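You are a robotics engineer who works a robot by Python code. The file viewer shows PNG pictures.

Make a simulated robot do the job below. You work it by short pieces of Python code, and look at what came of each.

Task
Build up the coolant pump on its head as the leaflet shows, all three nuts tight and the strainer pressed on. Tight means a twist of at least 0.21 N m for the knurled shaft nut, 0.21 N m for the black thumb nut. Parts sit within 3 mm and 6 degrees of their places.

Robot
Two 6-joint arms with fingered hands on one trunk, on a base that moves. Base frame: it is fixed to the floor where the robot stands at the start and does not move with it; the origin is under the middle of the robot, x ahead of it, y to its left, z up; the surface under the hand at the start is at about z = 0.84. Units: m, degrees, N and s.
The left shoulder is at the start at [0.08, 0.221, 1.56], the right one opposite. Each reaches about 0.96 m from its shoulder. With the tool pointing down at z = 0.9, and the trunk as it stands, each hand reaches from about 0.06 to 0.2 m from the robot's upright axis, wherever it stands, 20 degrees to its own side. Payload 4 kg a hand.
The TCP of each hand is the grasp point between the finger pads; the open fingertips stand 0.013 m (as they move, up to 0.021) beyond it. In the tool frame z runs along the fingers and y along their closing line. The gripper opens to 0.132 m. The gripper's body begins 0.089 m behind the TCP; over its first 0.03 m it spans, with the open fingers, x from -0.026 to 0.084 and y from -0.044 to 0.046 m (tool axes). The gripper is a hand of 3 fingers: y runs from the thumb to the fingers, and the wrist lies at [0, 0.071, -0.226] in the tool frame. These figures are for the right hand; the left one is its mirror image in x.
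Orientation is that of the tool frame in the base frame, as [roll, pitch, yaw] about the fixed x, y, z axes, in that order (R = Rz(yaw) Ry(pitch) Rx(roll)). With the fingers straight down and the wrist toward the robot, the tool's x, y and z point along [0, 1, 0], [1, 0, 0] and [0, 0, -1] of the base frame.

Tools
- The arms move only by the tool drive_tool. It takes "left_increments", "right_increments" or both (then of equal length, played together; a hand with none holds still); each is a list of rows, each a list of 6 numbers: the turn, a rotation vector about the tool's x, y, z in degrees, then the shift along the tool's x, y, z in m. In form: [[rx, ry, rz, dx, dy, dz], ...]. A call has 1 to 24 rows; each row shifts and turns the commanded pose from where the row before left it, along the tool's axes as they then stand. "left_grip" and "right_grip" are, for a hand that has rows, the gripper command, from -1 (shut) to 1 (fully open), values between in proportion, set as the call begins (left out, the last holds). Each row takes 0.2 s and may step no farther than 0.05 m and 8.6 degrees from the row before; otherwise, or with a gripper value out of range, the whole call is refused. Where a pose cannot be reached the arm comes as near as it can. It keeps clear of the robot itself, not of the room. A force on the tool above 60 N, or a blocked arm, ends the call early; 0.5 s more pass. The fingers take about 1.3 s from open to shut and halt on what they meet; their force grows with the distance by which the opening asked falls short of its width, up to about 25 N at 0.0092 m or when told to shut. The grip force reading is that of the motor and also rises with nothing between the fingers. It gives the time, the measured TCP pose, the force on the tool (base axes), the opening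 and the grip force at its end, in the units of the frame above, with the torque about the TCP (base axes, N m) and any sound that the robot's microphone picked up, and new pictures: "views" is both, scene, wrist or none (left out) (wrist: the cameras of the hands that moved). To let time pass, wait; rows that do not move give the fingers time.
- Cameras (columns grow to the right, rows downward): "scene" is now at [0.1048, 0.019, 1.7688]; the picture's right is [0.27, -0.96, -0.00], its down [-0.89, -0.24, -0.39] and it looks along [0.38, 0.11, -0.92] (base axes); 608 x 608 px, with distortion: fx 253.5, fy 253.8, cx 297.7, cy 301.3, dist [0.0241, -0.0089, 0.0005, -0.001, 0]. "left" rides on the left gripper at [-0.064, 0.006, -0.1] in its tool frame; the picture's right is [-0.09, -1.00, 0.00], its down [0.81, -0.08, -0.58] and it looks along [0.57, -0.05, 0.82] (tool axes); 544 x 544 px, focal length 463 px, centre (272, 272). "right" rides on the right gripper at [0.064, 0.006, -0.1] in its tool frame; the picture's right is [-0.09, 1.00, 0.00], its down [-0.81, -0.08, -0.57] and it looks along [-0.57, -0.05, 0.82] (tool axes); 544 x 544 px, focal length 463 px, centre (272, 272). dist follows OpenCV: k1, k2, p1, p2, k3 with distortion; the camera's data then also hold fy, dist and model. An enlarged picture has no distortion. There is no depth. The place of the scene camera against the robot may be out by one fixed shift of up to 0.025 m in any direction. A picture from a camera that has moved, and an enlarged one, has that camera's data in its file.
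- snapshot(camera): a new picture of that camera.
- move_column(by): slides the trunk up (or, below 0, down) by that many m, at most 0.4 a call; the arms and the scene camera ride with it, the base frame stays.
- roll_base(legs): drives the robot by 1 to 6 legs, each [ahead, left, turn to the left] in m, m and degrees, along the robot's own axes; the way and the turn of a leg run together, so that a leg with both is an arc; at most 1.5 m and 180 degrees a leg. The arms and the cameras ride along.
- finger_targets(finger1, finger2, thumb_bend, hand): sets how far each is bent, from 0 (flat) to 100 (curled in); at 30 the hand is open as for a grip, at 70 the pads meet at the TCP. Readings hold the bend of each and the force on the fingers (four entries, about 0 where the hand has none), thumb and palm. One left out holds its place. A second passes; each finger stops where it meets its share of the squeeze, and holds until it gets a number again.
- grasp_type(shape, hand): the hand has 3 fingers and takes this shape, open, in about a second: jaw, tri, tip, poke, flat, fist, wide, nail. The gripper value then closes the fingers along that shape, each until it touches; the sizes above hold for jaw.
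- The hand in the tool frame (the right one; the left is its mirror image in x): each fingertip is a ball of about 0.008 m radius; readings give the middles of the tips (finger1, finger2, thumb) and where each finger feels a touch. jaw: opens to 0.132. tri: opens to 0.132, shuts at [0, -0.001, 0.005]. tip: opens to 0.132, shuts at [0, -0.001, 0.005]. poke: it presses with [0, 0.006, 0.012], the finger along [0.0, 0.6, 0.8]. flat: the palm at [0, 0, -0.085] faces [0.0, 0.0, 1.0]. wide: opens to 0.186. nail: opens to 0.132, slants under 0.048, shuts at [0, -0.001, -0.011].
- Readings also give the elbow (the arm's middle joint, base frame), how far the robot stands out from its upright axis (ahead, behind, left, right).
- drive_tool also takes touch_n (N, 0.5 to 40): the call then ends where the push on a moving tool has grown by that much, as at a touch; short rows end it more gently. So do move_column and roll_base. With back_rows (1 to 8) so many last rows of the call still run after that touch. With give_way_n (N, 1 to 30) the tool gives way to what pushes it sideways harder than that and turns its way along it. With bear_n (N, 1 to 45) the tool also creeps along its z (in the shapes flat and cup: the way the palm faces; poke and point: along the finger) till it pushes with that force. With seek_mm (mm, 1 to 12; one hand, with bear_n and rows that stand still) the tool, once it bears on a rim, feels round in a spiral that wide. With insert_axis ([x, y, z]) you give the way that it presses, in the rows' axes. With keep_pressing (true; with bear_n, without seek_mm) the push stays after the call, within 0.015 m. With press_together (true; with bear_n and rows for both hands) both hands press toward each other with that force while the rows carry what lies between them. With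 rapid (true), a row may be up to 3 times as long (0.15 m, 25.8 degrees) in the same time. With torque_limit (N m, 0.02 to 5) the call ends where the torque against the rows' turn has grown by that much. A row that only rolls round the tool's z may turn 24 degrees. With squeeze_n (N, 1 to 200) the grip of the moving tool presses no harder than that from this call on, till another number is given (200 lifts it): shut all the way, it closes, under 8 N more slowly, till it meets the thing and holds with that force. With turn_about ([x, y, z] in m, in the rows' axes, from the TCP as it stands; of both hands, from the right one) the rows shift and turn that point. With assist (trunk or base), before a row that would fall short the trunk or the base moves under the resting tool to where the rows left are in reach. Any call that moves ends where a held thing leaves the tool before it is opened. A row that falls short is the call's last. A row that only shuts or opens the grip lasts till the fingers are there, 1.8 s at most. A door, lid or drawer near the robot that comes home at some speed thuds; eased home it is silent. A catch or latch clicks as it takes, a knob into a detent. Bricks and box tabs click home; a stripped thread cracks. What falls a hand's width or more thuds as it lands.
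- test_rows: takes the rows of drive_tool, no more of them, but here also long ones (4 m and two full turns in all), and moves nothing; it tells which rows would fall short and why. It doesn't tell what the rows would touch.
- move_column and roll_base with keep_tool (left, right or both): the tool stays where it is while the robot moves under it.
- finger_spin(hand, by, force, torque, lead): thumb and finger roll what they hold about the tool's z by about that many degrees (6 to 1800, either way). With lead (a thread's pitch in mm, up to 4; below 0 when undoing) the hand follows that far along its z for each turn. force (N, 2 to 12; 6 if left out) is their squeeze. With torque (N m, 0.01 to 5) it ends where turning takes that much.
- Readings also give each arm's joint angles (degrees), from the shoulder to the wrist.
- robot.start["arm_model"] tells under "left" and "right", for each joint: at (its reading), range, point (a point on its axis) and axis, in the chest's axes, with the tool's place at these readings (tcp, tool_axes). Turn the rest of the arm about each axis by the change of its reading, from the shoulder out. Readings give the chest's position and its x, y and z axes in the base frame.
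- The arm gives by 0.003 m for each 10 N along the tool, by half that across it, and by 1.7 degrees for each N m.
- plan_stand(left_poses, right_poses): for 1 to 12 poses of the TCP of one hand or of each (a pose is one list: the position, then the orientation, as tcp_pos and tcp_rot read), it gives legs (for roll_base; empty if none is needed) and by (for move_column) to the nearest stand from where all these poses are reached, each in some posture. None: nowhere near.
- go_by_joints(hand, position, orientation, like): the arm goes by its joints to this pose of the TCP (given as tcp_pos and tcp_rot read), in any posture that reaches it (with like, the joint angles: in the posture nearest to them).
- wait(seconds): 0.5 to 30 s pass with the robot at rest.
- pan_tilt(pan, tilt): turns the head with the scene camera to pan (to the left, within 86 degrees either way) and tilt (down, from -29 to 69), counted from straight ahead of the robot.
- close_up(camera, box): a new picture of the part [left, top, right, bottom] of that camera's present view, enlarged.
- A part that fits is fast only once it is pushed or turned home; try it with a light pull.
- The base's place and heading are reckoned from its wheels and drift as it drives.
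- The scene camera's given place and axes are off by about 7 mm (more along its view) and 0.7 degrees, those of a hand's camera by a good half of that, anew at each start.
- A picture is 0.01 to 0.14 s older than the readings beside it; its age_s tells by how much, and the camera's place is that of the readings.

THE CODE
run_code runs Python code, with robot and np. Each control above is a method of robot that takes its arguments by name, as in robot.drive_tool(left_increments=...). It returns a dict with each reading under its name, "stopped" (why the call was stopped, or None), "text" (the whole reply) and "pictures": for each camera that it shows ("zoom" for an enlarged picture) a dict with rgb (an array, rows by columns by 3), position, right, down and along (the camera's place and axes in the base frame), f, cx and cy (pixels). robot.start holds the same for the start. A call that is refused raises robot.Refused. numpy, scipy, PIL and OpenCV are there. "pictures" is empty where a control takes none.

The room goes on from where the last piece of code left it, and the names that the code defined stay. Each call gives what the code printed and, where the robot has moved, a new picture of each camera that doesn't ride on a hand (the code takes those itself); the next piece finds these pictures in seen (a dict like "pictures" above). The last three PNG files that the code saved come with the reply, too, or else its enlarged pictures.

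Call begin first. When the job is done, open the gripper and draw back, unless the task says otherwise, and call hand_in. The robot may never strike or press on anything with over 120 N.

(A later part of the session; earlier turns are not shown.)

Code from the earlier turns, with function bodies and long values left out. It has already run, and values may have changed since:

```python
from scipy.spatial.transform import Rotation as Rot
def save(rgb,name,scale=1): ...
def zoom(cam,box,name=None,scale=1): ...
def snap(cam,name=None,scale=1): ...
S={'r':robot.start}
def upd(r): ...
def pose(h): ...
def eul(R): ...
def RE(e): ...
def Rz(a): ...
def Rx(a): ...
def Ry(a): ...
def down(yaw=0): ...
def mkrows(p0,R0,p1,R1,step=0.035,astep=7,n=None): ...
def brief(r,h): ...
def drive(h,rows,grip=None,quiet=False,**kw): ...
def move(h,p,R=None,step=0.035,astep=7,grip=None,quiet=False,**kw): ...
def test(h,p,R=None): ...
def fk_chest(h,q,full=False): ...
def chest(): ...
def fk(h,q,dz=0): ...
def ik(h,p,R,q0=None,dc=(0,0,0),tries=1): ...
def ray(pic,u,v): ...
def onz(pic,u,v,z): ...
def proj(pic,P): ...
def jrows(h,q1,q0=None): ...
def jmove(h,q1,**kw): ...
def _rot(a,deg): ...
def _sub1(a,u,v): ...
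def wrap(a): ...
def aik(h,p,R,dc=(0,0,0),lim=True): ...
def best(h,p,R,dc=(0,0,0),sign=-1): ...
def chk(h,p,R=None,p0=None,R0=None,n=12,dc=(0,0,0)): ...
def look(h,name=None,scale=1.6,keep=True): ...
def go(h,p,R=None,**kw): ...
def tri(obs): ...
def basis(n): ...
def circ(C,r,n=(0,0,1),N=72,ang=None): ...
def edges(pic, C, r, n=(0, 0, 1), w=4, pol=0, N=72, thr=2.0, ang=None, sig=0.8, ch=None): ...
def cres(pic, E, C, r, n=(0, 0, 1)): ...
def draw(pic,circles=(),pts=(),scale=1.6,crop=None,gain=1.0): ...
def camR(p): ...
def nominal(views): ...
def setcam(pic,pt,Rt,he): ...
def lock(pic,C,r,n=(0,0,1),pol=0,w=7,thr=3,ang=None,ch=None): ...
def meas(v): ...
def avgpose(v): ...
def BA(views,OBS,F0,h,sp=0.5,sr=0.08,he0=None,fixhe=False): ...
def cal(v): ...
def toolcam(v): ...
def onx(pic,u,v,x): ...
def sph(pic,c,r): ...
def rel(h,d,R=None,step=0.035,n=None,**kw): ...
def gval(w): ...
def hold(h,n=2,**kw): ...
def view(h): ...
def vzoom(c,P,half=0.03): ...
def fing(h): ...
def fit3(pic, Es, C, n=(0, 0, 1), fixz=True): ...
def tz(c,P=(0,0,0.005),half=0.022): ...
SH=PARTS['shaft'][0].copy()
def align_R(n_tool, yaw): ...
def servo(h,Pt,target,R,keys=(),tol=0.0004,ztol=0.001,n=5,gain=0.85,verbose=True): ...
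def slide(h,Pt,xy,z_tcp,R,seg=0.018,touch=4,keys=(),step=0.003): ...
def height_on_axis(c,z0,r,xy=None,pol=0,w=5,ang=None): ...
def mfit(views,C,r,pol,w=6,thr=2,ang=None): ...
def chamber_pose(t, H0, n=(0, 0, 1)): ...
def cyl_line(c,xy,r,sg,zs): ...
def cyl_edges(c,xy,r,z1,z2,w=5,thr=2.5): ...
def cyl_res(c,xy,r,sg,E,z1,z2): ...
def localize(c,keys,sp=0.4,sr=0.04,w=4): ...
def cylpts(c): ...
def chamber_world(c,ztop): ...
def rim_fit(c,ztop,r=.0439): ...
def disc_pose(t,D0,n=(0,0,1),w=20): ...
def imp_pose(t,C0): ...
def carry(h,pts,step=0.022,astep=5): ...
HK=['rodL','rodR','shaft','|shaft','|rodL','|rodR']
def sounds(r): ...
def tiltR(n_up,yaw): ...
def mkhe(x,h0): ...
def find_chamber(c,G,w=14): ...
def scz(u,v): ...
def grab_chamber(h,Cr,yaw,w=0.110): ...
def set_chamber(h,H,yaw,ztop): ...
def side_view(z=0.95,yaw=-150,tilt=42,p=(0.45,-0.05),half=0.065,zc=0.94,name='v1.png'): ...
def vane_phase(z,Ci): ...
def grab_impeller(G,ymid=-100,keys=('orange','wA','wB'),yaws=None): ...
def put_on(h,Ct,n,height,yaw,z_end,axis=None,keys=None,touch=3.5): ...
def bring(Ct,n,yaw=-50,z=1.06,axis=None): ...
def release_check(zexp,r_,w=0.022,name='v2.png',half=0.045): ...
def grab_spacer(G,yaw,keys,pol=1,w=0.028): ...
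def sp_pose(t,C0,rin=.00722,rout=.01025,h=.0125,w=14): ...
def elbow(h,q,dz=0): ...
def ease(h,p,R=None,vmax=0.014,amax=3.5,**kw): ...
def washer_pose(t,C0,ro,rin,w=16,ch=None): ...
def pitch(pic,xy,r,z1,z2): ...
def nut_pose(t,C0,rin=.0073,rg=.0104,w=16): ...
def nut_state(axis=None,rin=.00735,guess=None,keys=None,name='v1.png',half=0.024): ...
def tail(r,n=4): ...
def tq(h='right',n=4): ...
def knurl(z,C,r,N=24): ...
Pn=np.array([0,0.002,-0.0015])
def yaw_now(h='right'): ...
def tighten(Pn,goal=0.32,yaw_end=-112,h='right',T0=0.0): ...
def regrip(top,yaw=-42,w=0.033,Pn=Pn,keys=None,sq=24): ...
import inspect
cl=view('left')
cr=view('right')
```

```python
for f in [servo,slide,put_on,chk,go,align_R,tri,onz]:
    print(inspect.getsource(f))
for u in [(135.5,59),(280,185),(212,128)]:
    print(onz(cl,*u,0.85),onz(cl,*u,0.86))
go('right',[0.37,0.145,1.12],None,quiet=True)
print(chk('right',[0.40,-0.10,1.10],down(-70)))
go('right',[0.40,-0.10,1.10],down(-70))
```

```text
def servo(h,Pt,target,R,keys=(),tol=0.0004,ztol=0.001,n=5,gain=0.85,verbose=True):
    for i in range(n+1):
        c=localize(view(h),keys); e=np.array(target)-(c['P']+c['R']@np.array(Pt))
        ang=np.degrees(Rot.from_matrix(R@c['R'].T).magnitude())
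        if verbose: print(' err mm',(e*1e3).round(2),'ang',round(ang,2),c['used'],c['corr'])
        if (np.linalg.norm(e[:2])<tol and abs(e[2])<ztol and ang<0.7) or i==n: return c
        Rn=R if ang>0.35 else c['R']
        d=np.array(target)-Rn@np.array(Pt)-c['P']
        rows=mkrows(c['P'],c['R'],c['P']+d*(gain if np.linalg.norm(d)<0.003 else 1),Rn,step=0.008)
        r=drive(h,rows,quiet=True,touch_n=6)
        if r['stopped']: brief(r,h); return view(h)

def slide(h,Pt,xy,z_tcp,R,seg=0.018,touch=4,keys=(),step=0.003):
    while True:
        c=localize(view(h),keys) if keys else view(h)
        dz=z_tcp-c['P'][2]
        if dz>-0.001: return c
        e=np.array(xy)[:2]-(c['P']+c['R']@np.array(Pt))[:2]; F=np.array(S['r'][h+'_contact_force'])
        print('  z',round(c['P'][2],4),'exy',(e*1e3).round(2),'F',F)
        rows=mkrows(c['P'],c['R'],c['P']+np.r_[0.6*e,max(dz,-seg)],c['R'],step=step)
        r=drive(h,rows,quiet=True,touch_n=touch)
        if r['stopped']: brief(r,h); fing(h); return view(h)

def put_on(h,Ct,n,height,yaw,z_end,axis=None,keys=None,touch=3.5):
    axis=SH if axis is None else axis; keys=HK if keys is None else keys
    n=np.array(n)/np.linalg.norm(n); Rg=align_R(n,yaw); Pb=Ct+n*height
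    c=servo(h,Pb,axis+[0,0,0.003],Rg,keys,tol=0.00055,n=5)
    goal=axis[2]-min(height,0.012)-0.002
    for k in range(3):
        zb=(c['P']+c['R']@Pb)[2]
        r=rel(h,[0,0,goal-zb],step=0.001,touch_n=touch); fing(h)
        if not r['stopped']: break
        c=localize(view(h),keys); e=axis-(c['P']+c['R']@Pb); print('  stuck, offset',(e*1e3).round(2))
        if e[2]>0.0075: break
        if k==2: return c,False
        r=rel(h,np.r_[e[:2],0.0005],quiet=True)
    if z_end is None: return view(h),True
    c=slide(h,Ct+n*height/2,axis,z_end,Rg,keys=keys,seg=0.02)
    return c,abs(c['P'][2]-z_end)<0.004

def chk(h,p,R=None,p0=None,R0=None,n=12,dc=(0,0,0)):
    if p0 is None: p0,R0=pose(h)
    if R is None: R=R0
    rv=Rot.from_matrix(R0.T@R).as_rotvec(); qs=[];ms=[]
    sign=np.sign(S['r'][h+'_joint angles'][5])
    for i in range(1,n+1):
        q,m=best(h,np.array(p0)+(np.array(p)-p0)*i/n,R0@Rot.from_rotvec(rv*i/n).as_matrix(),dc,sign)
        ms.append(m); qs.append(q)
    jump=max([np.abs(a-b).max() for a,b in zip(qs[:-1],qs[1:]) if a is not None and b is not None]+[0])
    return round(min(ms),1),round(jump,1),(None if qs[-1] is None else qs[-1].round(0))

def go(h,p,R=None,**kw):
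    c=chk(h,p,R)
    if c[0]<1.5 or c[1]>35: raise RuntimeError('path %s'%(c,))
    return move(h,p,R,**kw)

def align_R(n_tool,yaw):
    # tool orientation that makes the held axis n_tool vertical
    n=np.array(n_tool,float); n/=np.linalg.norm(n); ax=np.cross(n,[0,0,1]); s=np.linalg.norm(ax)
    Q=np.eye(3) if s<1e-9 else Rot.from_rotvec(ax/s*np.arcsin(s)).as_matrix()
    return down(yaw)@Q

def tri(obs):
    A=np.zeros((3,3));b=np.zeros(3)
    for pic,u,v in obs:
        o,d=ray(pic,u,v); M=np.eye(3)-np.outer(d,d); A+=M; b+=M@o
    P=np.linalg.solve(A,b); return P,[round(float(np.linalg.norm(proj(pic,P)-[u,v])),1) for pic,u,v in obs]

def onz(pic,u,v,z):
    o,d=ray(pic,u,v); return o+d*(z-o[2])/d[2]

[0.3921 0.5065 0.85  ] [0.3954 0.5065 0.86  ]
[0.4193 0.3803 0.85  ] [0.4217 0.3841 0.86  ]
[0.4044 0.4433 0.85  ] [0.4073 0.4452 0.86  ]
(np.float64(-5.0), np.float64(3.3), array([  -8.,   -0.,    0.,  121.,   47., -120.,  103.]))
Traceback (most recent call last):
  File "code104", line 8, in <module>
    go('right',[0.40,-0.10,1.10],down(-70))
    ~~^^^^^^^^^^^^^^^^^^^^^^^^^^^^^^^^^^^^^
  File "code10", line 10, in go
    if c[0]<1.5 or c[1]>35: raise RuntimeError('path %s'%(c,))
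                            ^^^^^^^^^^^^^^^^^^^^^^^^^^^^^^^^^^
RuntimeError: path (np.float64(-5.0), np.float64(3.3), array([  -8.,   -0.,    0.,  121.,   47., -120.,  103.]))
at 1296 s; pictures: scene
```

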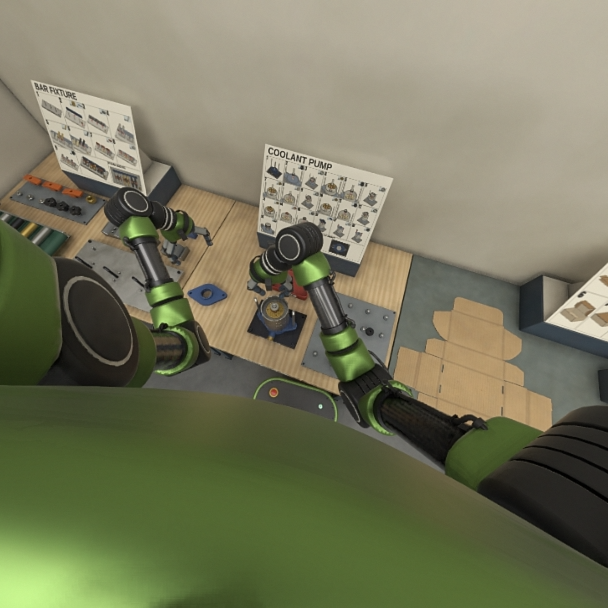

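```python
print(pose('right')[0])
for p in [(0.40,-0.10,1.07),(0.40,-0.15,1.05),(0.45,-0.15,1.07),(0.42,0.02,1.08),(0.44,-0.1,1.03)]:
    for yw in (-60,-80,-100): print(p,yw,best('right',np.array(p),down(yw),(0,0,0),-1)[1].round(1),chk('right',p,down(yw))[:2])
print()
for yw in range(-180,180,15):
    print(yw,[round(float(best('left',np.array(p),down(yw),(0,0,0),np.sign(S['r']['left_joint angles'][5]))[1]),1) for p in [(0.406,0.445,0.865),(0.406,0.445,0.95),(0.406,0.445,1.06),(0.3675,0.1438,1.065),(0.3675,0.1438,1.03)]])
```

```text
[0.3712 0.145  1.1196]
(0.4, -0.1, 1.07) -60 -7.3 (np.float64(-7.3), np.float64(3.6))
(0.4, -0.1, 1.07) -80 4.7 (np.float64(4.7), np.float64(3.5))
(0.4, -0.1, 1.07) -100 16.9 (np.float64(16.0), np.float64(3.5))
(0.4, -0.15, 1.05) -60 -10.0 (np.float64(-10.0), np.float64(4.7))
(0.4, -0.15, 1.05) -80 1.8 (np.float64(1.8), np.float64(4.2))
(0.4, -0.15, 1.05) -100 14.3 (np.float64(14.3), np.float64(4.4))
(0.45, -0.15, 1.07) -60 -11.6 (np.float64(-11.6), np.float64(4.3))
(0.45, -0.15, 1.07) -80 -0.1 (np.float64(-0.1), np.float64(3.9))
(0.45, -0.15, 1.07) -100 11.8 (np.float64(11.8), np.float64(4.0))
(0.42, 0.02, 1.08) -60 2.9 (np.float64(2.9), np.float64(2.1))
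(0.42, 0.02, 1.08) -80 14.4 (np.float64(14.4), np.float64(1.6))
(0.42, 0.02, 1.08) -100 25.1 (np.float64(16.7), np.float64(1.4))
(0.44, -0.1, 1.03) -60 -2.4 (np.float64(-2.4), np.float64(4.0))
(0.44, -0.1, 1.03) -80 9.5 (np.float64(9.5), np.float64(3.2))
(0.44, -0.1, 1.03) -100 21.8 (np.float64(16.4), np.float64(3.3))

-180 [45.8, 37.6, 29.0, 11.2, 12.7]
-165 [25.1, 19.2, 13.6, 14.8, 19.8]
-150 [-0.5, -2.0, -3.3, 16.5, 21.4]
-135 [11.6, 7.9, 4.5, 16.6, 21.5]
-120 [35.1, 28.0, 20.9, 7.1, 11.7]
-105 [53.7, 45.0, 29.5, -2.3, 2.2]
-90 [47.8, 36.4, 21.5, -11.2, -6.8]
-75 [38.0, 26.8, 12.7, -19.5, -15.0]
-60 [28.8, 17.4, 3.8, -27.1, -22.3]
-45 [20.5, 8.7, -4.9, -33.4, -28.2]
-30 [13.3, 0.8, -13.3, -37.8, -32.1]
-15 [7.5, -6.0, -21.0, -39.4, -33.5]
0 [3.1, -11.4, -27.5, -37.6, -32.0]
15 [0.3, -15.1, -32.4, -33.1, -27.9]
30 [-1.0, -16.8, -34.7, -26.7, -21.9]
45 [-0.6, -16.3, -34.0, -19.1, -14.6]
60 [1.4, -13.7, -30.4, -10.7, -6.3]
75 [4.9, -9.2, -24.7, -1.8, 2.7]
90 [10.0, -3.1, -17.6, 7.6, 12.2]
105 [16.4, 4.2, -9.6, 17.1, 22.1]
120 [24.1, 12.6, -1.0, 16.4, 21.3]
135 [32.9, 21.6, 7.9, 14.7, 19.7]
150 [42.4, 31.2, 16.8, 10.2, 11.7]
165 [52.4, 40.7, 25.3, -7.5, -7.4]
at 1296 s; pictures: none, as the robot has not moved
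```

```python
go('right',[0.43,-0.10,1.06],down(-100))
CV=np.array([0.406,0.4445,0.86])
Vs=[]
for p,yw in [((0.42,0.445,0.97),140),((0.415,0.445,0.94),178),((0.42,0.445,0.94),115)]:
    print(chk('left',p,down(yw)))
    go('left',p,down(yw),quiet=True)
    c=view('left'); zz=vzoom(c,CV,0.085); Vs.append((c,zz))
for i,(c,zz) in enumerate(Vs): save(draw(zz,scale=1.6,gain=1.3),'v%d.png'%(i+1))
```

```text
right t 1298.1 pos [0.4301, -0.1002, 1.0618] rot [179.8, 0.1, -10.2] F [0.1, 0.2, -0.5] T [0.0, 0.0, -0.03] w 0.0363 gf 0.0 stop None {}
(np.float64(14.3), np.float64(1.1), array([ 43.,   2.,   0.,  96.,  40., -92., 101.]))
(np.float64(25.3), np.float64(3.2), array([ 40.,  -5.,   0.,  99.,  28., -65., 132.]))
(np.float64(12.0), np.float64(5.2), array([  43.,    7.,    0.,   86.,   39., -103.,   78.]))
at 1306 s; pictures: scene, v1.png, v2.png, v3.png
```

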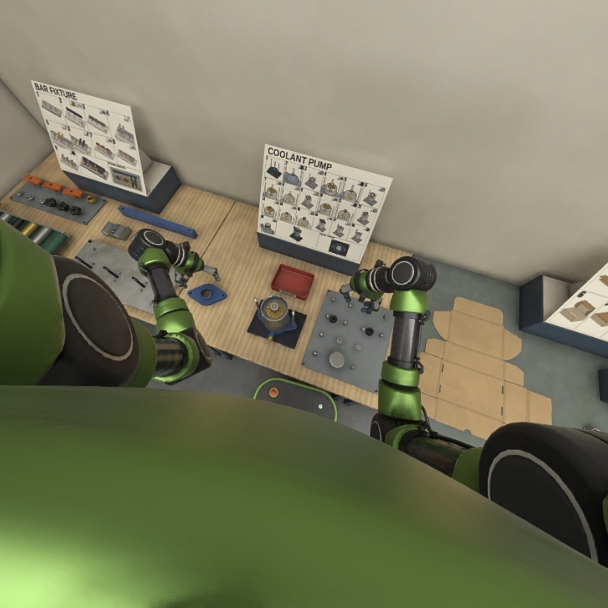

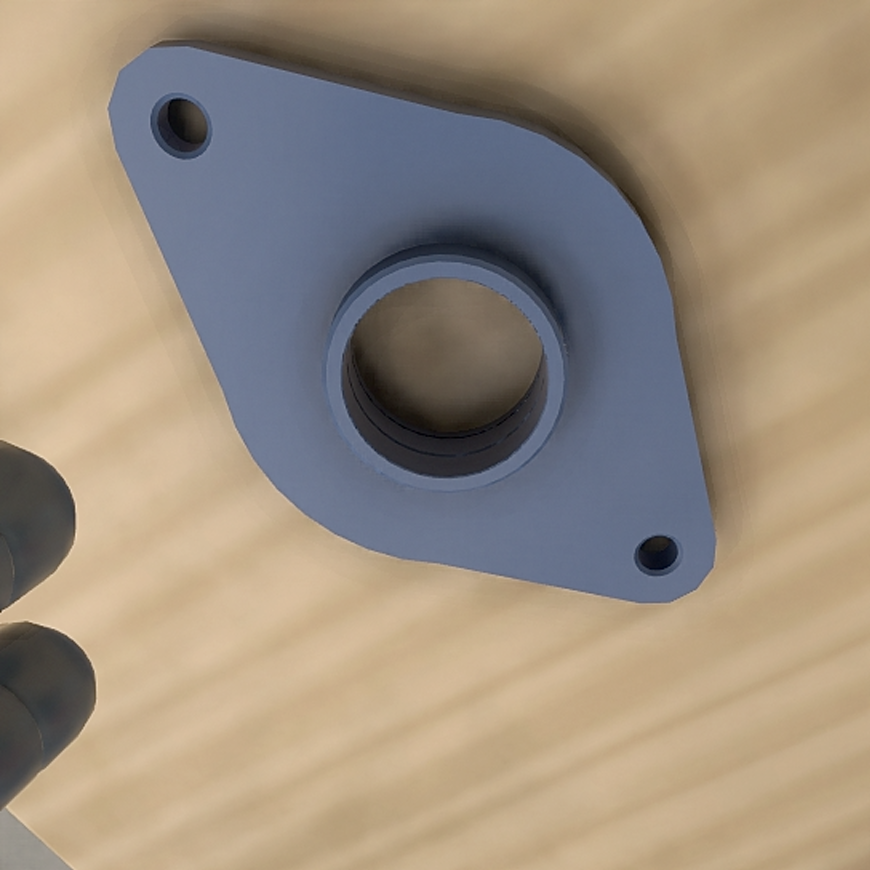

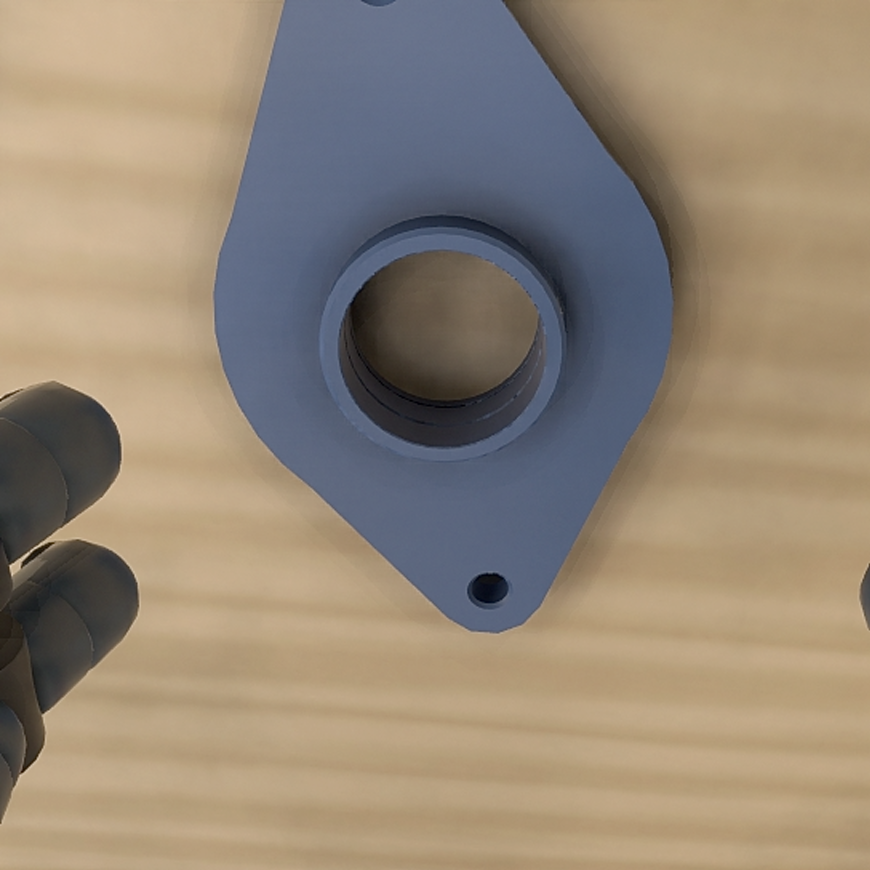

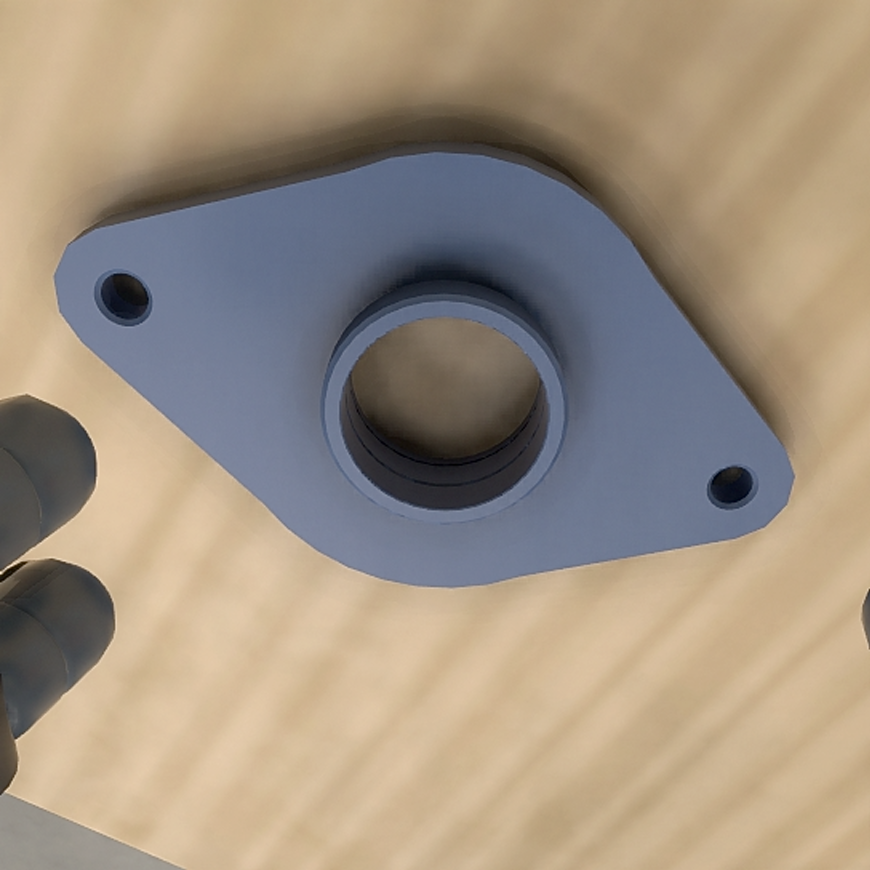

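```python
Z=[v[1] for v in Vs]; s=1.6
hA,e1=tri([(Z[0],181/s,125/s),(Z[2],124/s,297/s)])
hB,e2=tri([(Z[0],658/s,555/s),(Z[1],489/s,591/s),(Z[2],732/s,487/s)])
co,e3=tri([(Z[0],445/s,378/s),(Z[1],442/s,348/s),(Z[2],445/s,413/s)])
print(hA,e1,hB,e2,co,e3)
print(np.linalg.norm(hA-hB))
Ci,ri,Es=mfit(Z,co,0.0195,pol=0,w=5,thr=3); print('collar inner',Ci,ri,[None if E is None else len(E) for E in Es])
for nm,H in (('A',hA),('B',hB)):
    VV=[Z[0],Z[2]] if nm=='A' else Z
    C,r_,E=mfit(VV,H,0.0056,pol=1,w=2,thr=1); print(nm,C,r_)
ims=[draw(z_,[(Ci,ri),(Ci,0.0225),(hA,0.0056),(hB,0.0056),(Ci-[0,0,0.002],0.024)],scale=1.6,gain=1.4) for z_ in Z]
save(ims[0],'v1.png'); save(ims[2],'v2.png')
```

```text
[0.3937 0.5065 0.8498] [0.6, 0.6] [0.4204 0.3799 0.8498] [0.8, 0.5, 0.3] [0.4069 0.4432 0.8565] [1.6, 1.9, 0.3]
0.12944219859984293
collar inner [0.407  0.4433 0.8601] 0.020361194179555068 [66, 62, 61]
A [0.3942 0.5062 0.8524] 0.005383609044061347
B [0.4202 0.3798 0.8501] 0.005231009129020607
at 1306 s; pictures: v1.png, v2.png
```

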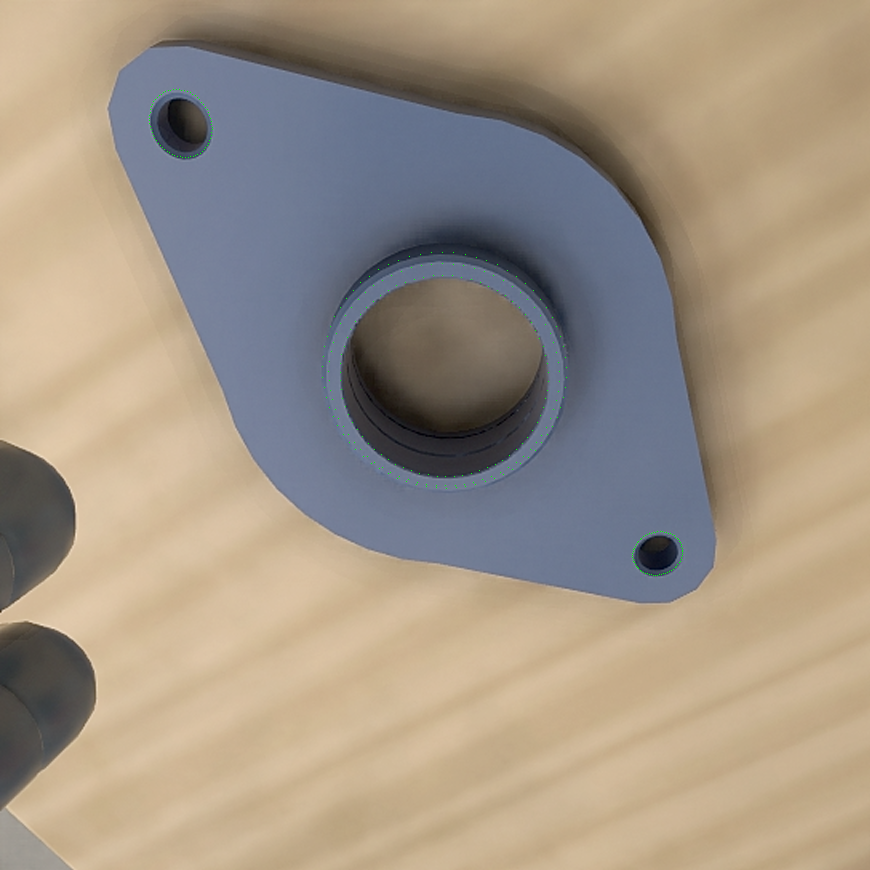

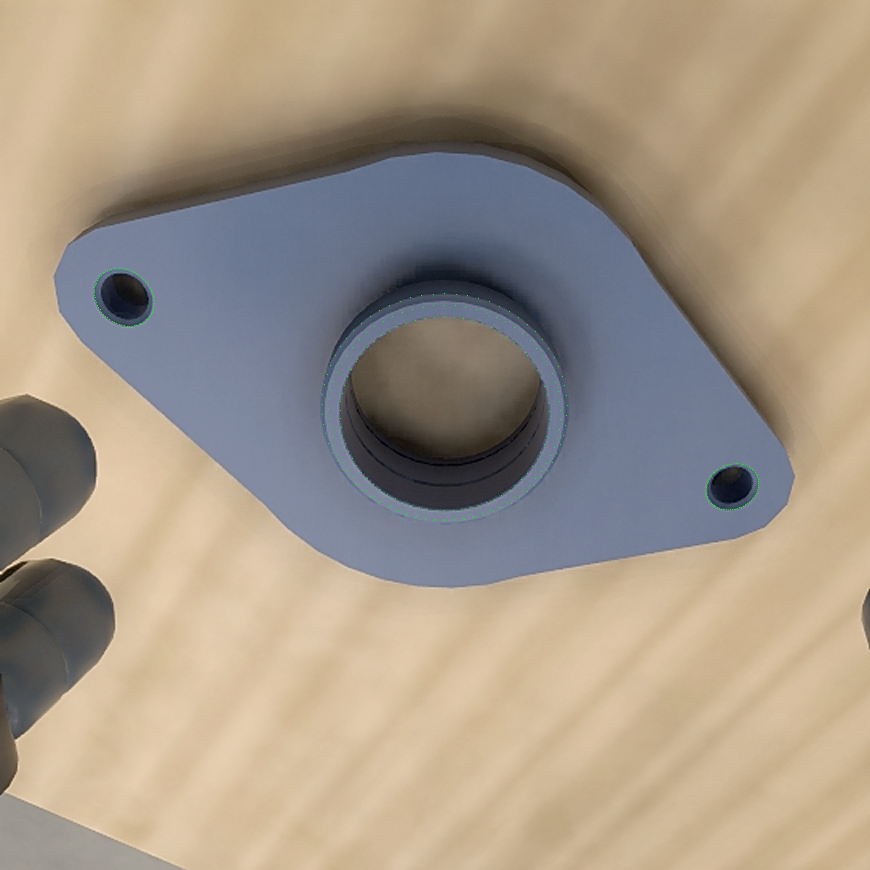

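```python
am=robot.start['arm_model']['left']
print(am if not isinstance(am,dict) else {k:(v if k!='joints' else [j['range'] for j in v]) for k,v in am.items()})
for p in [(0.407,0.443,0.855),(0.407,0.443,1.06),(0.39,0.35,1.06),(0.38,0.25,1.06),(0.3675,0.1438,1.06),(0.3675,0.1438,1.02)]:
    for yw in (150,160,168,175,185,192,205):
        q,m=best('left',np.array(p),down(yw),(0,0,0),-1); q2,m2=best('left',np.array(p),down(yw),(0,0,0),1)
        print(p,yw,round(m,1),None if q is None else q.round(0),'|',round(m2,1),None if q2 is None else q2.round(0))
```

```text
{'at': [0.0, 14.75, 0.0, 83.84, 0.0, -109.82, 0.0], 'range': [[-107.0, 107.0], [-66.0, 124.0], [0.0, 0.0], [2.0, 147.0], [-164.0, 164.0], [-115.0, 115.0], [-172.0, 172.0]], 'point': [[0.0746, 0.2209, 0.104], [0.0749, 0.2209, 0.0004], [0.1039, 0.2209, -0.1083], [0.2083, 0.2209, -0.3522], [0.3222, 0.2209, -0.373], [0.552, 0.2209, -0.3375], [0.5386, 0.2209, -0.4062]], 'axis': [[-0.0033, 0.0001, 1.0], [0.0, -1.0, 0.0001], [0.0, 0.0, 0.0], [0.0, -1.0, 0.0001], [-0.9883, 0.0, -0.1526], [0.0, -1.0, 0.0], [0.1915, 0.0, 0.9815]], 'slides': [False, False, False, False, False, False, False], 'tcp': [0.5994, 0.2209, -0.5691], 'tool_axes': [[0.0, 1.0, 0.0], [0.875, 0.0, 0.4842], [0.4842, 0.0, -0.875]]}
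(0.407, 0.443, 0.855) 150 43.9 [ 44.   1.   0.  78.  41. -71.  95.] | 24.6 [  44.    1.    0.   78. -139.   71.  -85.]
(0.407, 0.443, 0.855) 160 50.5 [ 43.  -1.   0.  80.  39. -65. 104.] | 23.3 [  43.   -1.    0.   80. -141.   65.  -76.]
(0.407, 0.443, 0.855) 168 55.8 [ 42.  -2.   0.  82.  37. -59. 112.] | 21.3 [  42.   -2.    0.   82. -143.   59.  -68.]
(0.407, 0.443, 0.855) 175 52.7 [ 41.  -3.   0.  83.  35. -55. 119.] | 18.7 [  41.   -3.    0.   83. -145.   55.  -61.]
(0.407, 0.443, 0.855) 185 40.4 [ 40.  -5.   0.  84.  29. -49. 132.] | 13.2 [  40.   -5.    0.   84. -151.   49.  -48.]
(0.407, 0.443, 0.855) 192 30.4 [ 39.  -5.   0.  85.  24. -45. 142.] | 7.9 [  39.   -5.    0.   85. -156.   45.  -38.]
(0.407, 0.443, 0.855) 205 8.7 [ 36.  -6.   0.  85.  11. -40. 163.] | -5.2 [  36.   -6.    0.   85. -169.   40.  -17.]
(0.407, 0.443, 1.06) 150 16.8 [ 44.   1.   0. 113.  38. -98. 117.] | 16.8 [  44.    1.    0.  113. -142.   98.  -63.]
(0.407, 0.443, 1.06) 160 22.6 [ 43.  -1.   0. 115.  35. -92. 125.] | 18.9 [  43.   -1.    0.  115. -145.   92.  -55.]
(0.407, 0.443, 1.06) 168 26.9 [ 42.  -2.   0. 116.  31. -88. 132.] | 15.4 [  42.   -2.    0.  116. -149.   88.  -48.]
(0.407, 0.443, 1.06) 175 29.8 [ 41.  -3.   0. 117.  28. -85. 138.] | 11.8 [  41.   -3.    0.  117. -152.   85.  -42.]
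(0.407, 0.443, 1.06) 185 24.0 [ 40.  -5.   0. 118.  22. -80. 148.] | 5.8 [  40.   -5.    0.  118. -158.   80.  -32.]
(0.407, 0.443, 1.06) 192 16.7 [ 39.  -5.   0. 119.  17. -78. 155.] | 1.0 [  39.   -5.    0.  119. -163.   78.  -25.]
(0.407, 0.443, 1.06) 205 2.3 [ 36.  -6.   0. 120.   7. -75. 170.] | -8.8 [  36.   -6.    0.  120. -173.   75.  -10.]
(0.39, 0.35, 1.06) 150 22.5 [ 33. -10.   0. 124.  35. -92. 125.] | 19.0 [  33.  -10.    0.  124. -145.   92.  -55.]
(0.39, 0.35, 1.06) 160 21.6 [ 32. -12.   0. 125.  30. -87. 134.] | 14.3 [  32.  -12.    0.  125. -150.   87.  -46.]
(0.39, 0.35, 1.06) 168 20.6 [ 31. -13.   0. 126.  26. -83. 141.] | 9.9 [  31.  -13.    0.  126. -154.   83.  -39.]
(0.39, 0.35, 1.06) 175 19.9 [ 29. -14.   0. 127.  21. -79. 148.] | 5.5 [  29.  -14.    0.  127. -159.   79.  -32.]
(0.39, 0.35, 1.06) 185 12.7 [ 27. -15.   0. 128.  14. -76. 159.] | -1.8 [  27.  -15.    0.  128. -166.   76.  -21.]
(0.39, 0.35, 1.06) 192 4.5 [ 25. -15.   0. 128.   9. -74. 167.] | -7.4 [  25.  -15.    0.  128. -171.   74.  -13.]
(0.39, 0.35, 1.06) 205 -4.8 [  22.  -15.    0.  128.   -2.  -73. -177.] | -13.7 [ 22. -15.   0. 128. 178.  73.   3.]
(0.38, 0.25, 1.06) 150 16.3 [ 15. -18.   0. 131.  27. -83. 139.] | 11.1 [  15.  -18.    0.  131. -153.   83.  -41.]
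(0.38, 0.25, 1.06) 160 15.4 [ 13. -20.   0. 132.  21. -78. 149.] | 4.7 [  13.  -20.    0.  132. -159.   78.  -31.]
(0.38, 0.25, 1.06) 168 13.6 [ 10. -20.   0. 132.  15. -75. 158.] | -1.3 [  10.  -20.    0.  132. -165.   75.  -22.]
(0.38, 0.25, 1.06) 175 5.1 [  8. -21.   0. 133.   9. -73. 167.] | -7.0 [   8.  -21.    0.  133. -171.   73.  -13.]
(0.38, 0.25, 1.06) 185 -7.5 [  5. -21.   0. 133.   0. -72. 180.] | -15.7 [   5.  -21.    0.  133. -180.   72.   -0.]
(0.38, 0.25, 1.06) 192 0.4 [   3.  -21.    0.  133.   -6.  -72. -172.] | -10.1 [  3. -21.   0. 133. 174.  72.   8.]
(0.38, 0.25, 1.06) 205 15.0 [  -0.  -20.    0.  132.  -17.  -75. -156.] | 0.6 [ -0. -20.   0. 132. 163.  75.  24.]
(0.3675, 0.1438, 1.06) 150 10.8 [-11. -21.   0. 133.  13. -74. 161.] | -3.2 [ -11.  -21.    0.  133. -167.   74.  -19.]
(0.3675, 0.1438, 1.06) 160 -1.7 [-14. -22.   0. 133.   4. -72. 174.] | -11.7 [ -14.  -22.    0.  133. -176.   72.   -6.]
(0.3675, 0.1438, 1.06) 168 -4.0 [ -16.  -22.    0.  133.   -3.  -72. -176.] | -13.2 [-16. -22.   0. 133. 177.  72.   4.]
(0.3675, 0.1438, 1.06) 175 4.8 [ -18.  -21.    0.  133.   -9.  -73. -167.] | -7.2 [-18. -21.   0. 133. 171.  73.  13.]
(0.3675, 0.1438, 1.06) 185 14.6 [ -21.  -21.    0.  132.  -17.  -75. -155.] | 1.0 [-21. -21.   0. 132. 163.  75.  25.]
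(0.3675, 0.1438, 1.06) 192 15.1 [ -23.  -20.    0.  132.  -22.  -78. -147.] | 6.0 [-23. -20.   0. 132. 158.  78.  33.]
(0.3675, 0.1438, 1.06) 205 16.4 [ -26.  -18.    0.  131.  -30.  -85. -134.] | 13.9 [-26. -18.   0. 131. 150.  85.  46.]
(0.3675, 0.1438, 1.02) 150 12.5 [-11. -23.   0. 127.  13. -67. 159.] | -2.6 [ -11.  -23.    0.  127. -167.   67.  -21.]
(0.3675, 0.1438, 1.02) 160 -1.1 [-14. -23.   0. 127.   5. -65. 173.] | -11.4 [ -14.  -23.    0.  127. -175.   65.   -7.]
(0.3675, 0.1438, 1.02) 168 -3.7 [ -16.  -23.    0.  127.   -3.  -64. -176.] | -13.1 [-16. -23.   0. 127. 177.  64.   4.]
(0.3675, 0.1438, 1.02) 175 6.1 [ -18.  -23.    0.  127.   -9.  -65. -166.] | -6.7 [-18. -23.   0. 127. 171.  65.  14.]
(0.3675, 0.1438, 1.02) 185 19.2 [ -21.  -22.    0.  127.  -18.  -68. -153.] | 1.7 [-21. -22.   0. 127. 162.  68.  27.]
(0.3675, 0.1438, 1.02) 192 20.9 [ -23.  -21.    0.  126.  -23.  -72. -144.] | 6.8 [-23. -21.   0. 126. 157.  72.  36.]
(0.3675, 0.1438, 1.02) 205 22.2 [ -26.  -20.    0.  125.  -30.  -79. -131.] | 14.4 [-26. -20.   0. 125. 150.  79.  49.]
at 1306 s; pictures: none, as the robot has not moved
```

```python
for p in [(0.407,0.443,0.855),(0.407,0.443,1.06),(0.38,0.25,1.06),(0.3675,0.1438,1.06),(0.3675,0.1438,1.02)]:
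    for yw in (-5,12,175,185,192,205):
        q,m=best('right',np.array(p),down(yw),(0,0,0),-1)
        print(p,yw,round(m,1),None if q is None else q.round(0))
for tl in (25,35,-25,-35):
  for yw in (110,130,150,180):
    Rs=down(yw)@Ry(tl); cam=Rs@np.array([-0.064,0.006,-0.1]); al=Rs@np.array([0.57,-0.05,0.82])
    p=np.array([0.407,0.443,0.855])-al*0.22-cam
    print(tl,yw,p.round(3),'elev',np.degrees(np.arcsin(-al[2])).round(0),chk('left',p,Rs)[:2])
```

```text
(0.407, 0.443, 0.855) -5 -99 None
(0.407, 0.443, 0.855) 12 -99 None
(0.407, 0.443, 0.855) 175 -99 None
(0.407, 0.443, 0.855) 185 -99 None
(0.407, 0.443, 0.855) 192 -99 None
(0.407, 0.443, 0.855) 205 -99 None
(0.407, 0.443, 1.06) -5 -99 None
(0.407, 0.443, 1.06) 12 -99 None
(0.407, 0.443, 1.06) 175 -99 None
(0.407, 0.443, 1.06) 185 -99 None
(0.407, 0.443, 1.06) 192 -99 None
(0.407, 0.443, 1.06) 205 -99 None
(0.38, 0.25, 1.06) -5 -2.2 [ -51.   36.    0.   62.   37. -117.   68.]
(0.38, 0.25, 1.06) 12 -8.8 [ -53.   39.    0.   56.   30. -124.   51.]
(0.38, 0.25, 1.06) 175 26.2 [ -64.   24.    0.   81.  -37.  -89. -116.]
(0.38, 0.25, 1.06) 185 31.3 [ -63.   23.    0.   84.  -33.  -84. -124.]
(0.38, 0.25, 1.06) 192 34.7 [ -63.   21.    0.   85.  -30.  -80. -131.]
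(0.38, 0.25, 1.06) 205 28.1 [ -62.   20.    0.   88.  -23.  -75. -144.]
(0.3675, 0.1438, 1.06) -5 -13.3 [ -45.   21.    0.   86.   39. -128.   69.]
(0.3675, 0.1438, 1.06) 12 -20.9 [ -47.   23.    0.   83.   32. -136.   52.]
(0.3675, 0.1438, 1.06) 175 23.6 [ -59.    9.    0.  102.  -35.  -91. -123.]
(0.3675, 0.1438, 1.06) 185 28.8 [ -59.    8.    0.  104.  -31.  -86. -132.]
(0.3675, 0.1438, 1.06) 192 32.1 [ -58.    7.    0.  106.  -28.  -83. -138.]
(0.3675, 0.1438, 1.06) 205 21.1 [ -56.    5.    0.  107.  -20.  -78. -151.]
(0.3675, 0.1438, 1.02) -5 -8.3 [ -45.   20.    0.   81.   36. -123.   64.]
(0.3675, 0.1438, 1.02) 12 -15.5 [ -47.   22.    0.   77.   29. -130.   47.]
(0.3675, 0.1438, 1.02) 175 28.8 [ -59.    8.    0.   97.  -35.  -86. -119.]
(0.3675, 0.1438, 1.02) 185 34.3 [ -59.    6.    0.   99.  -32.  -81. -128.]
(0.3675, 0.1438, 1.02) 192 37.0 [ -58.    5.    0.  100.  -28.  -77. -135.]
(0.3675, 0.1438, 1.02) 205 23.5 [ -56.    4.    0.  102.  -20.  -72. -149.]
25 110 [0.49  0.478 0.902] elev 30.0 (-99, np.float64(14.2))
25 130 [0.472 0.504 0.902] elev 30.0 (-99, np.float64(9.4))
25 150 [0.447 0.523 0.902] elev 30.0 (np.float64(13.2), np.float64(9.0))
25 180 [0.402 0.533 0.902] elev 30.0 (np.float64(14.1), np.float64(3.7))
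35 110 [0.496 0.481 0.886] elev 20.0 (-99, np.float64(11.1))
35 130 [0.478 0.509 0.886] elev 20.0 (-99, np.float64(15.7))
35 150 [0.451 0.529 0.886] elev 20.0 (-99, np.float64(16.3))
35 180 [0.402 0.539 0.886] elev 20.0 (np.float64(13.7), np.float64(6.9))
-25 110 [0.426 0.455 0.954] elev 80.0 (np.float64(13.2), np.float64(2.3))
-25 130 [0.42  0.461 0.954] elev 80.0 (np.float64(14.2), np.float64(2.5))
-25 150 [0.414 0.464 0.954] elev 80.0 (np.float64(15.2), np.float64(4.3))
-25 180 [0.402 0.465 0.954] elev 80.0 (np.float64(16.7), np.float64(9.5))
-35 110 [0.409 0.449 0.956] elev 87.0 (np.float64(13.6), np.float64(3.6))
-35 130 [0.407 0.45  0.956] elev 87.0 (np.float64(14.7), np.float64(3.4))
-35 150 [0.405 0.449 0.956] elev 87.0 (np.float64(15.7), np.float64(6.0))
-35 180 [0.402 0.447 0.956] elev 87.0 (np.float64(17.3), np.float64(13.9))
at 1306 s; pictures: none, as the robot has not moved
```

```python
go('left',(0.41,0.48,0.97),down(160),quiet=True)
Rs=down(180)@Ry(28)
go('left',(0.402,0.535,0.925),Rs)
c=view('left'); zz=vzoom(c,[0.407,0.443,0.853],0.06); Vs.append((c,zz))
Cc=np.array([0.4072,0.4432,0.861])
save(draw(zz,scale=2,gain=1.6),'v1.png')
Ci,ri,Es=mfit([v[1] for v in Vs],Ci,0.0203,pol=0,w=8,thr=3); print('collar inner',Ci,ri,[None if E is None else len(E) for E in Es])
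save(draw(zz,[(Ci,ri),(np.r_[Ci[:2],0.851],0.024),(np.r_[Ci[:2],0.851],0.048),(np.r_[Ci[:2],0.84],0.048)],scale=2,gain=1.6),'v2.png')
```

```text
left t 1309.6 pos [0.4001, 0.5358, 0.9261] rot [179.9, -27.6, -89.8] F [-0.2, 0.7, 0.7] T [0.01, 0.0, 0.0] w 0.0964 gf 0.1 stop None {}
collar inner [0.4074 0.4435 0.8616] 0.020200258748544368 [66, 60, 61, 64]
at 1310 s; pictures: scene, v1.png, v2.png
```

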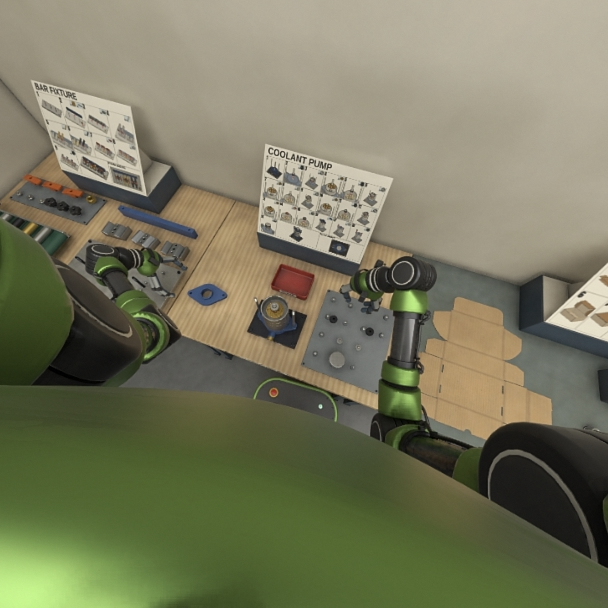

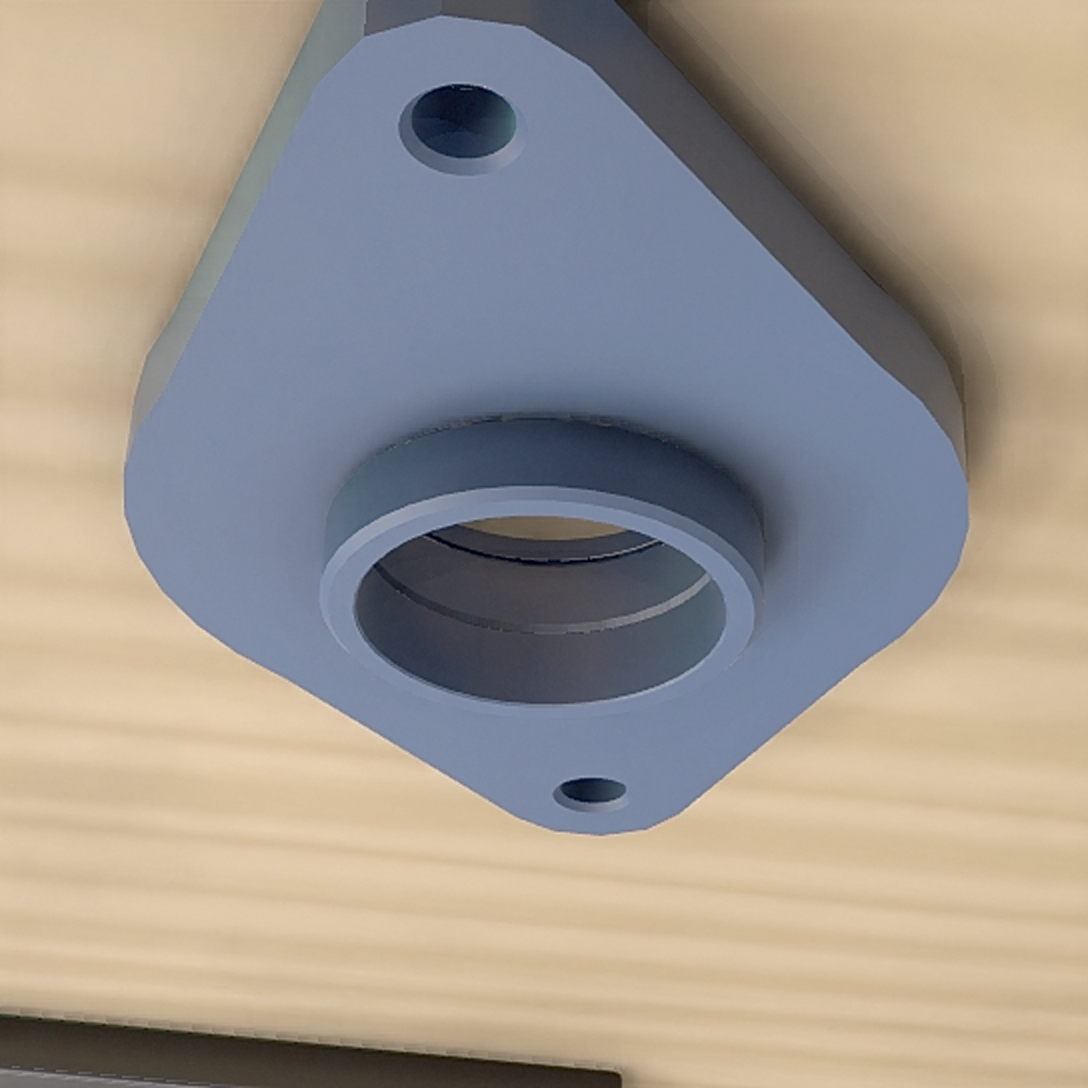

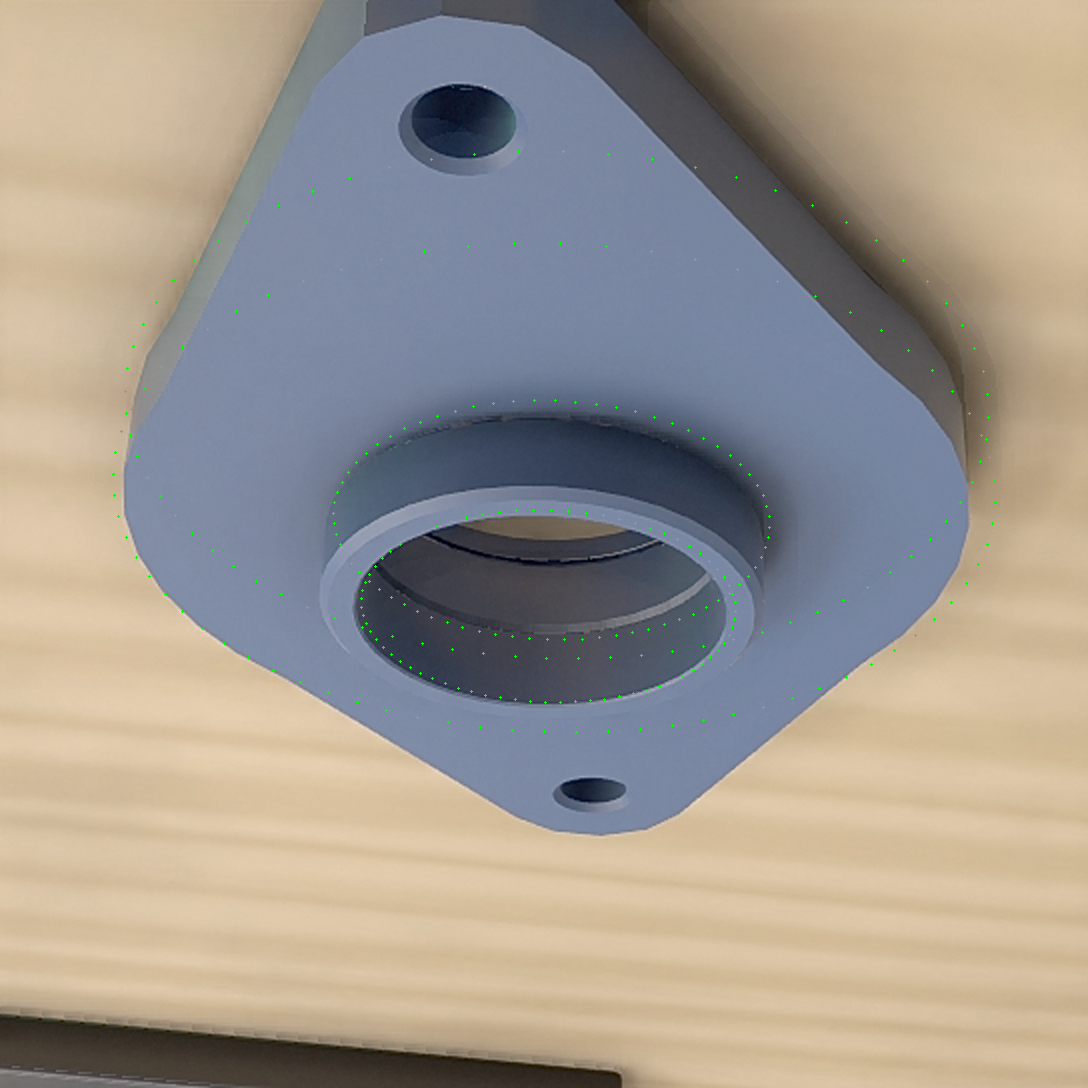

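```python
ZF=0.8528
c0,zz0=Vs[2]
hA=onz(Z[2],124/1.6,297/1.6,ZF); hB=onz(Z[2],732/1.6,487/1.6,ZF); print(hA,hB,np.linalg.norm(hA-hB))
hA2=onz(Z[0],181/1.6,125/1.6,ZF); hB2=onz(Z[0],658/1.6,555/1.6,ZF); print(hA2,hB2,np.linalg.norm(hA2-hB2))
CC=(hA+hB+hA2+hB2)/4; azL=np.degrees(np.arctan2(*(hA+hA2-hB-hB2)[[1,0]])); print(CC,azL)
im=zz0['rgb'].astype(float); m=(im[...,2]-im[...,0])>15
for a in range(-60,61,10):
    out=[]
    for sg in (0,180):
        th=np.radians(azL+90+a+sg); rr=np.arange(0.035,0.075,0.0001)
        U=proj(zz0,CC+np.outer(rr,[np.cos(th),np.sin(th),0])); v=m[U[:,1].astype(int),U[:,0].astype(int)]
        out.append(round(rr[np.argmin(v)]*1e3,1))
    print(a,out)
yawP=azL+90-25; print('pick yaw',yawP)
go('left',(0.407,0.47,0.95),down(175),quiet=True)
RP=down(yawP); Pt=np.array([0,0.002,0])
go('left',np.r_[CC[:2],0.89]-RP@Pt,RP,grip=gval(0.112))
c=view('left'); save(draw(c,[(CC,0.046),(np.r_[CC[:2],0.8628],0.0198)],scale=1.6,gain=1.3),'v1.png'); fing('left')
```

```text
[0.3952 0.5063 0.8528] [0.4213 0.3816 0.8528] 0.1274591665542158
[0.3945 0.5064 0.8528] [0.4208 0.3813 0.8528] 0.12790108531522087
[0.408  0.4439 0.8528] 101.85619973371027
-60 [np.float64(51.5), np.float64(52.2)]
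-50 [np.float64(47.4), np.float64(48.2)]
-40 [np.float64(45.4), np.float64(46.2)]
-30 [np.float64(45.3), np.float64(46.1)]
-20 [np.float64(45.2), np.float64(46.2)]
-10 [np.float64(45.4), np.float64(46.1)]
0 [np.float64(45.3), np.float64(46.1)]
10 [np.float64(45.1), np.float64(46.1)]
20 [np.float64(45.5), np.float64(46.1)]
30 [np.float64(45.6), np.float64(46.0)]
40 [np.float64(45.2), np.float64(46.2)]
50 [np.float64(47.3), np.float64(48.2)]
60 [np.float64(51.6), np.float64(52.3)]
pick yaw 166.85619973371027
left t 1312.8 pos [0.4086, 0.4433, 0.8896] rot [179.8, -0.2, -102.9] F [0.9, 0.6, 0.1] T [-0.02, -0.04, -0.03] w 0.1097 gf 0.0 stop None {}
{'left_bend': [37.0, 36.0, 37.0], 'left_finger forces': [0.0, 0.1, 0.0, 0.0, 0.0, 0.0], 'left_fingertips': [[-0.0115, 0.0625, 0.0049], [0.0119, 0.0632, 0.0055], [0.0005, -0.0646, 0.0044]]}
at 1313 s; pictures: scene, v1.png
```

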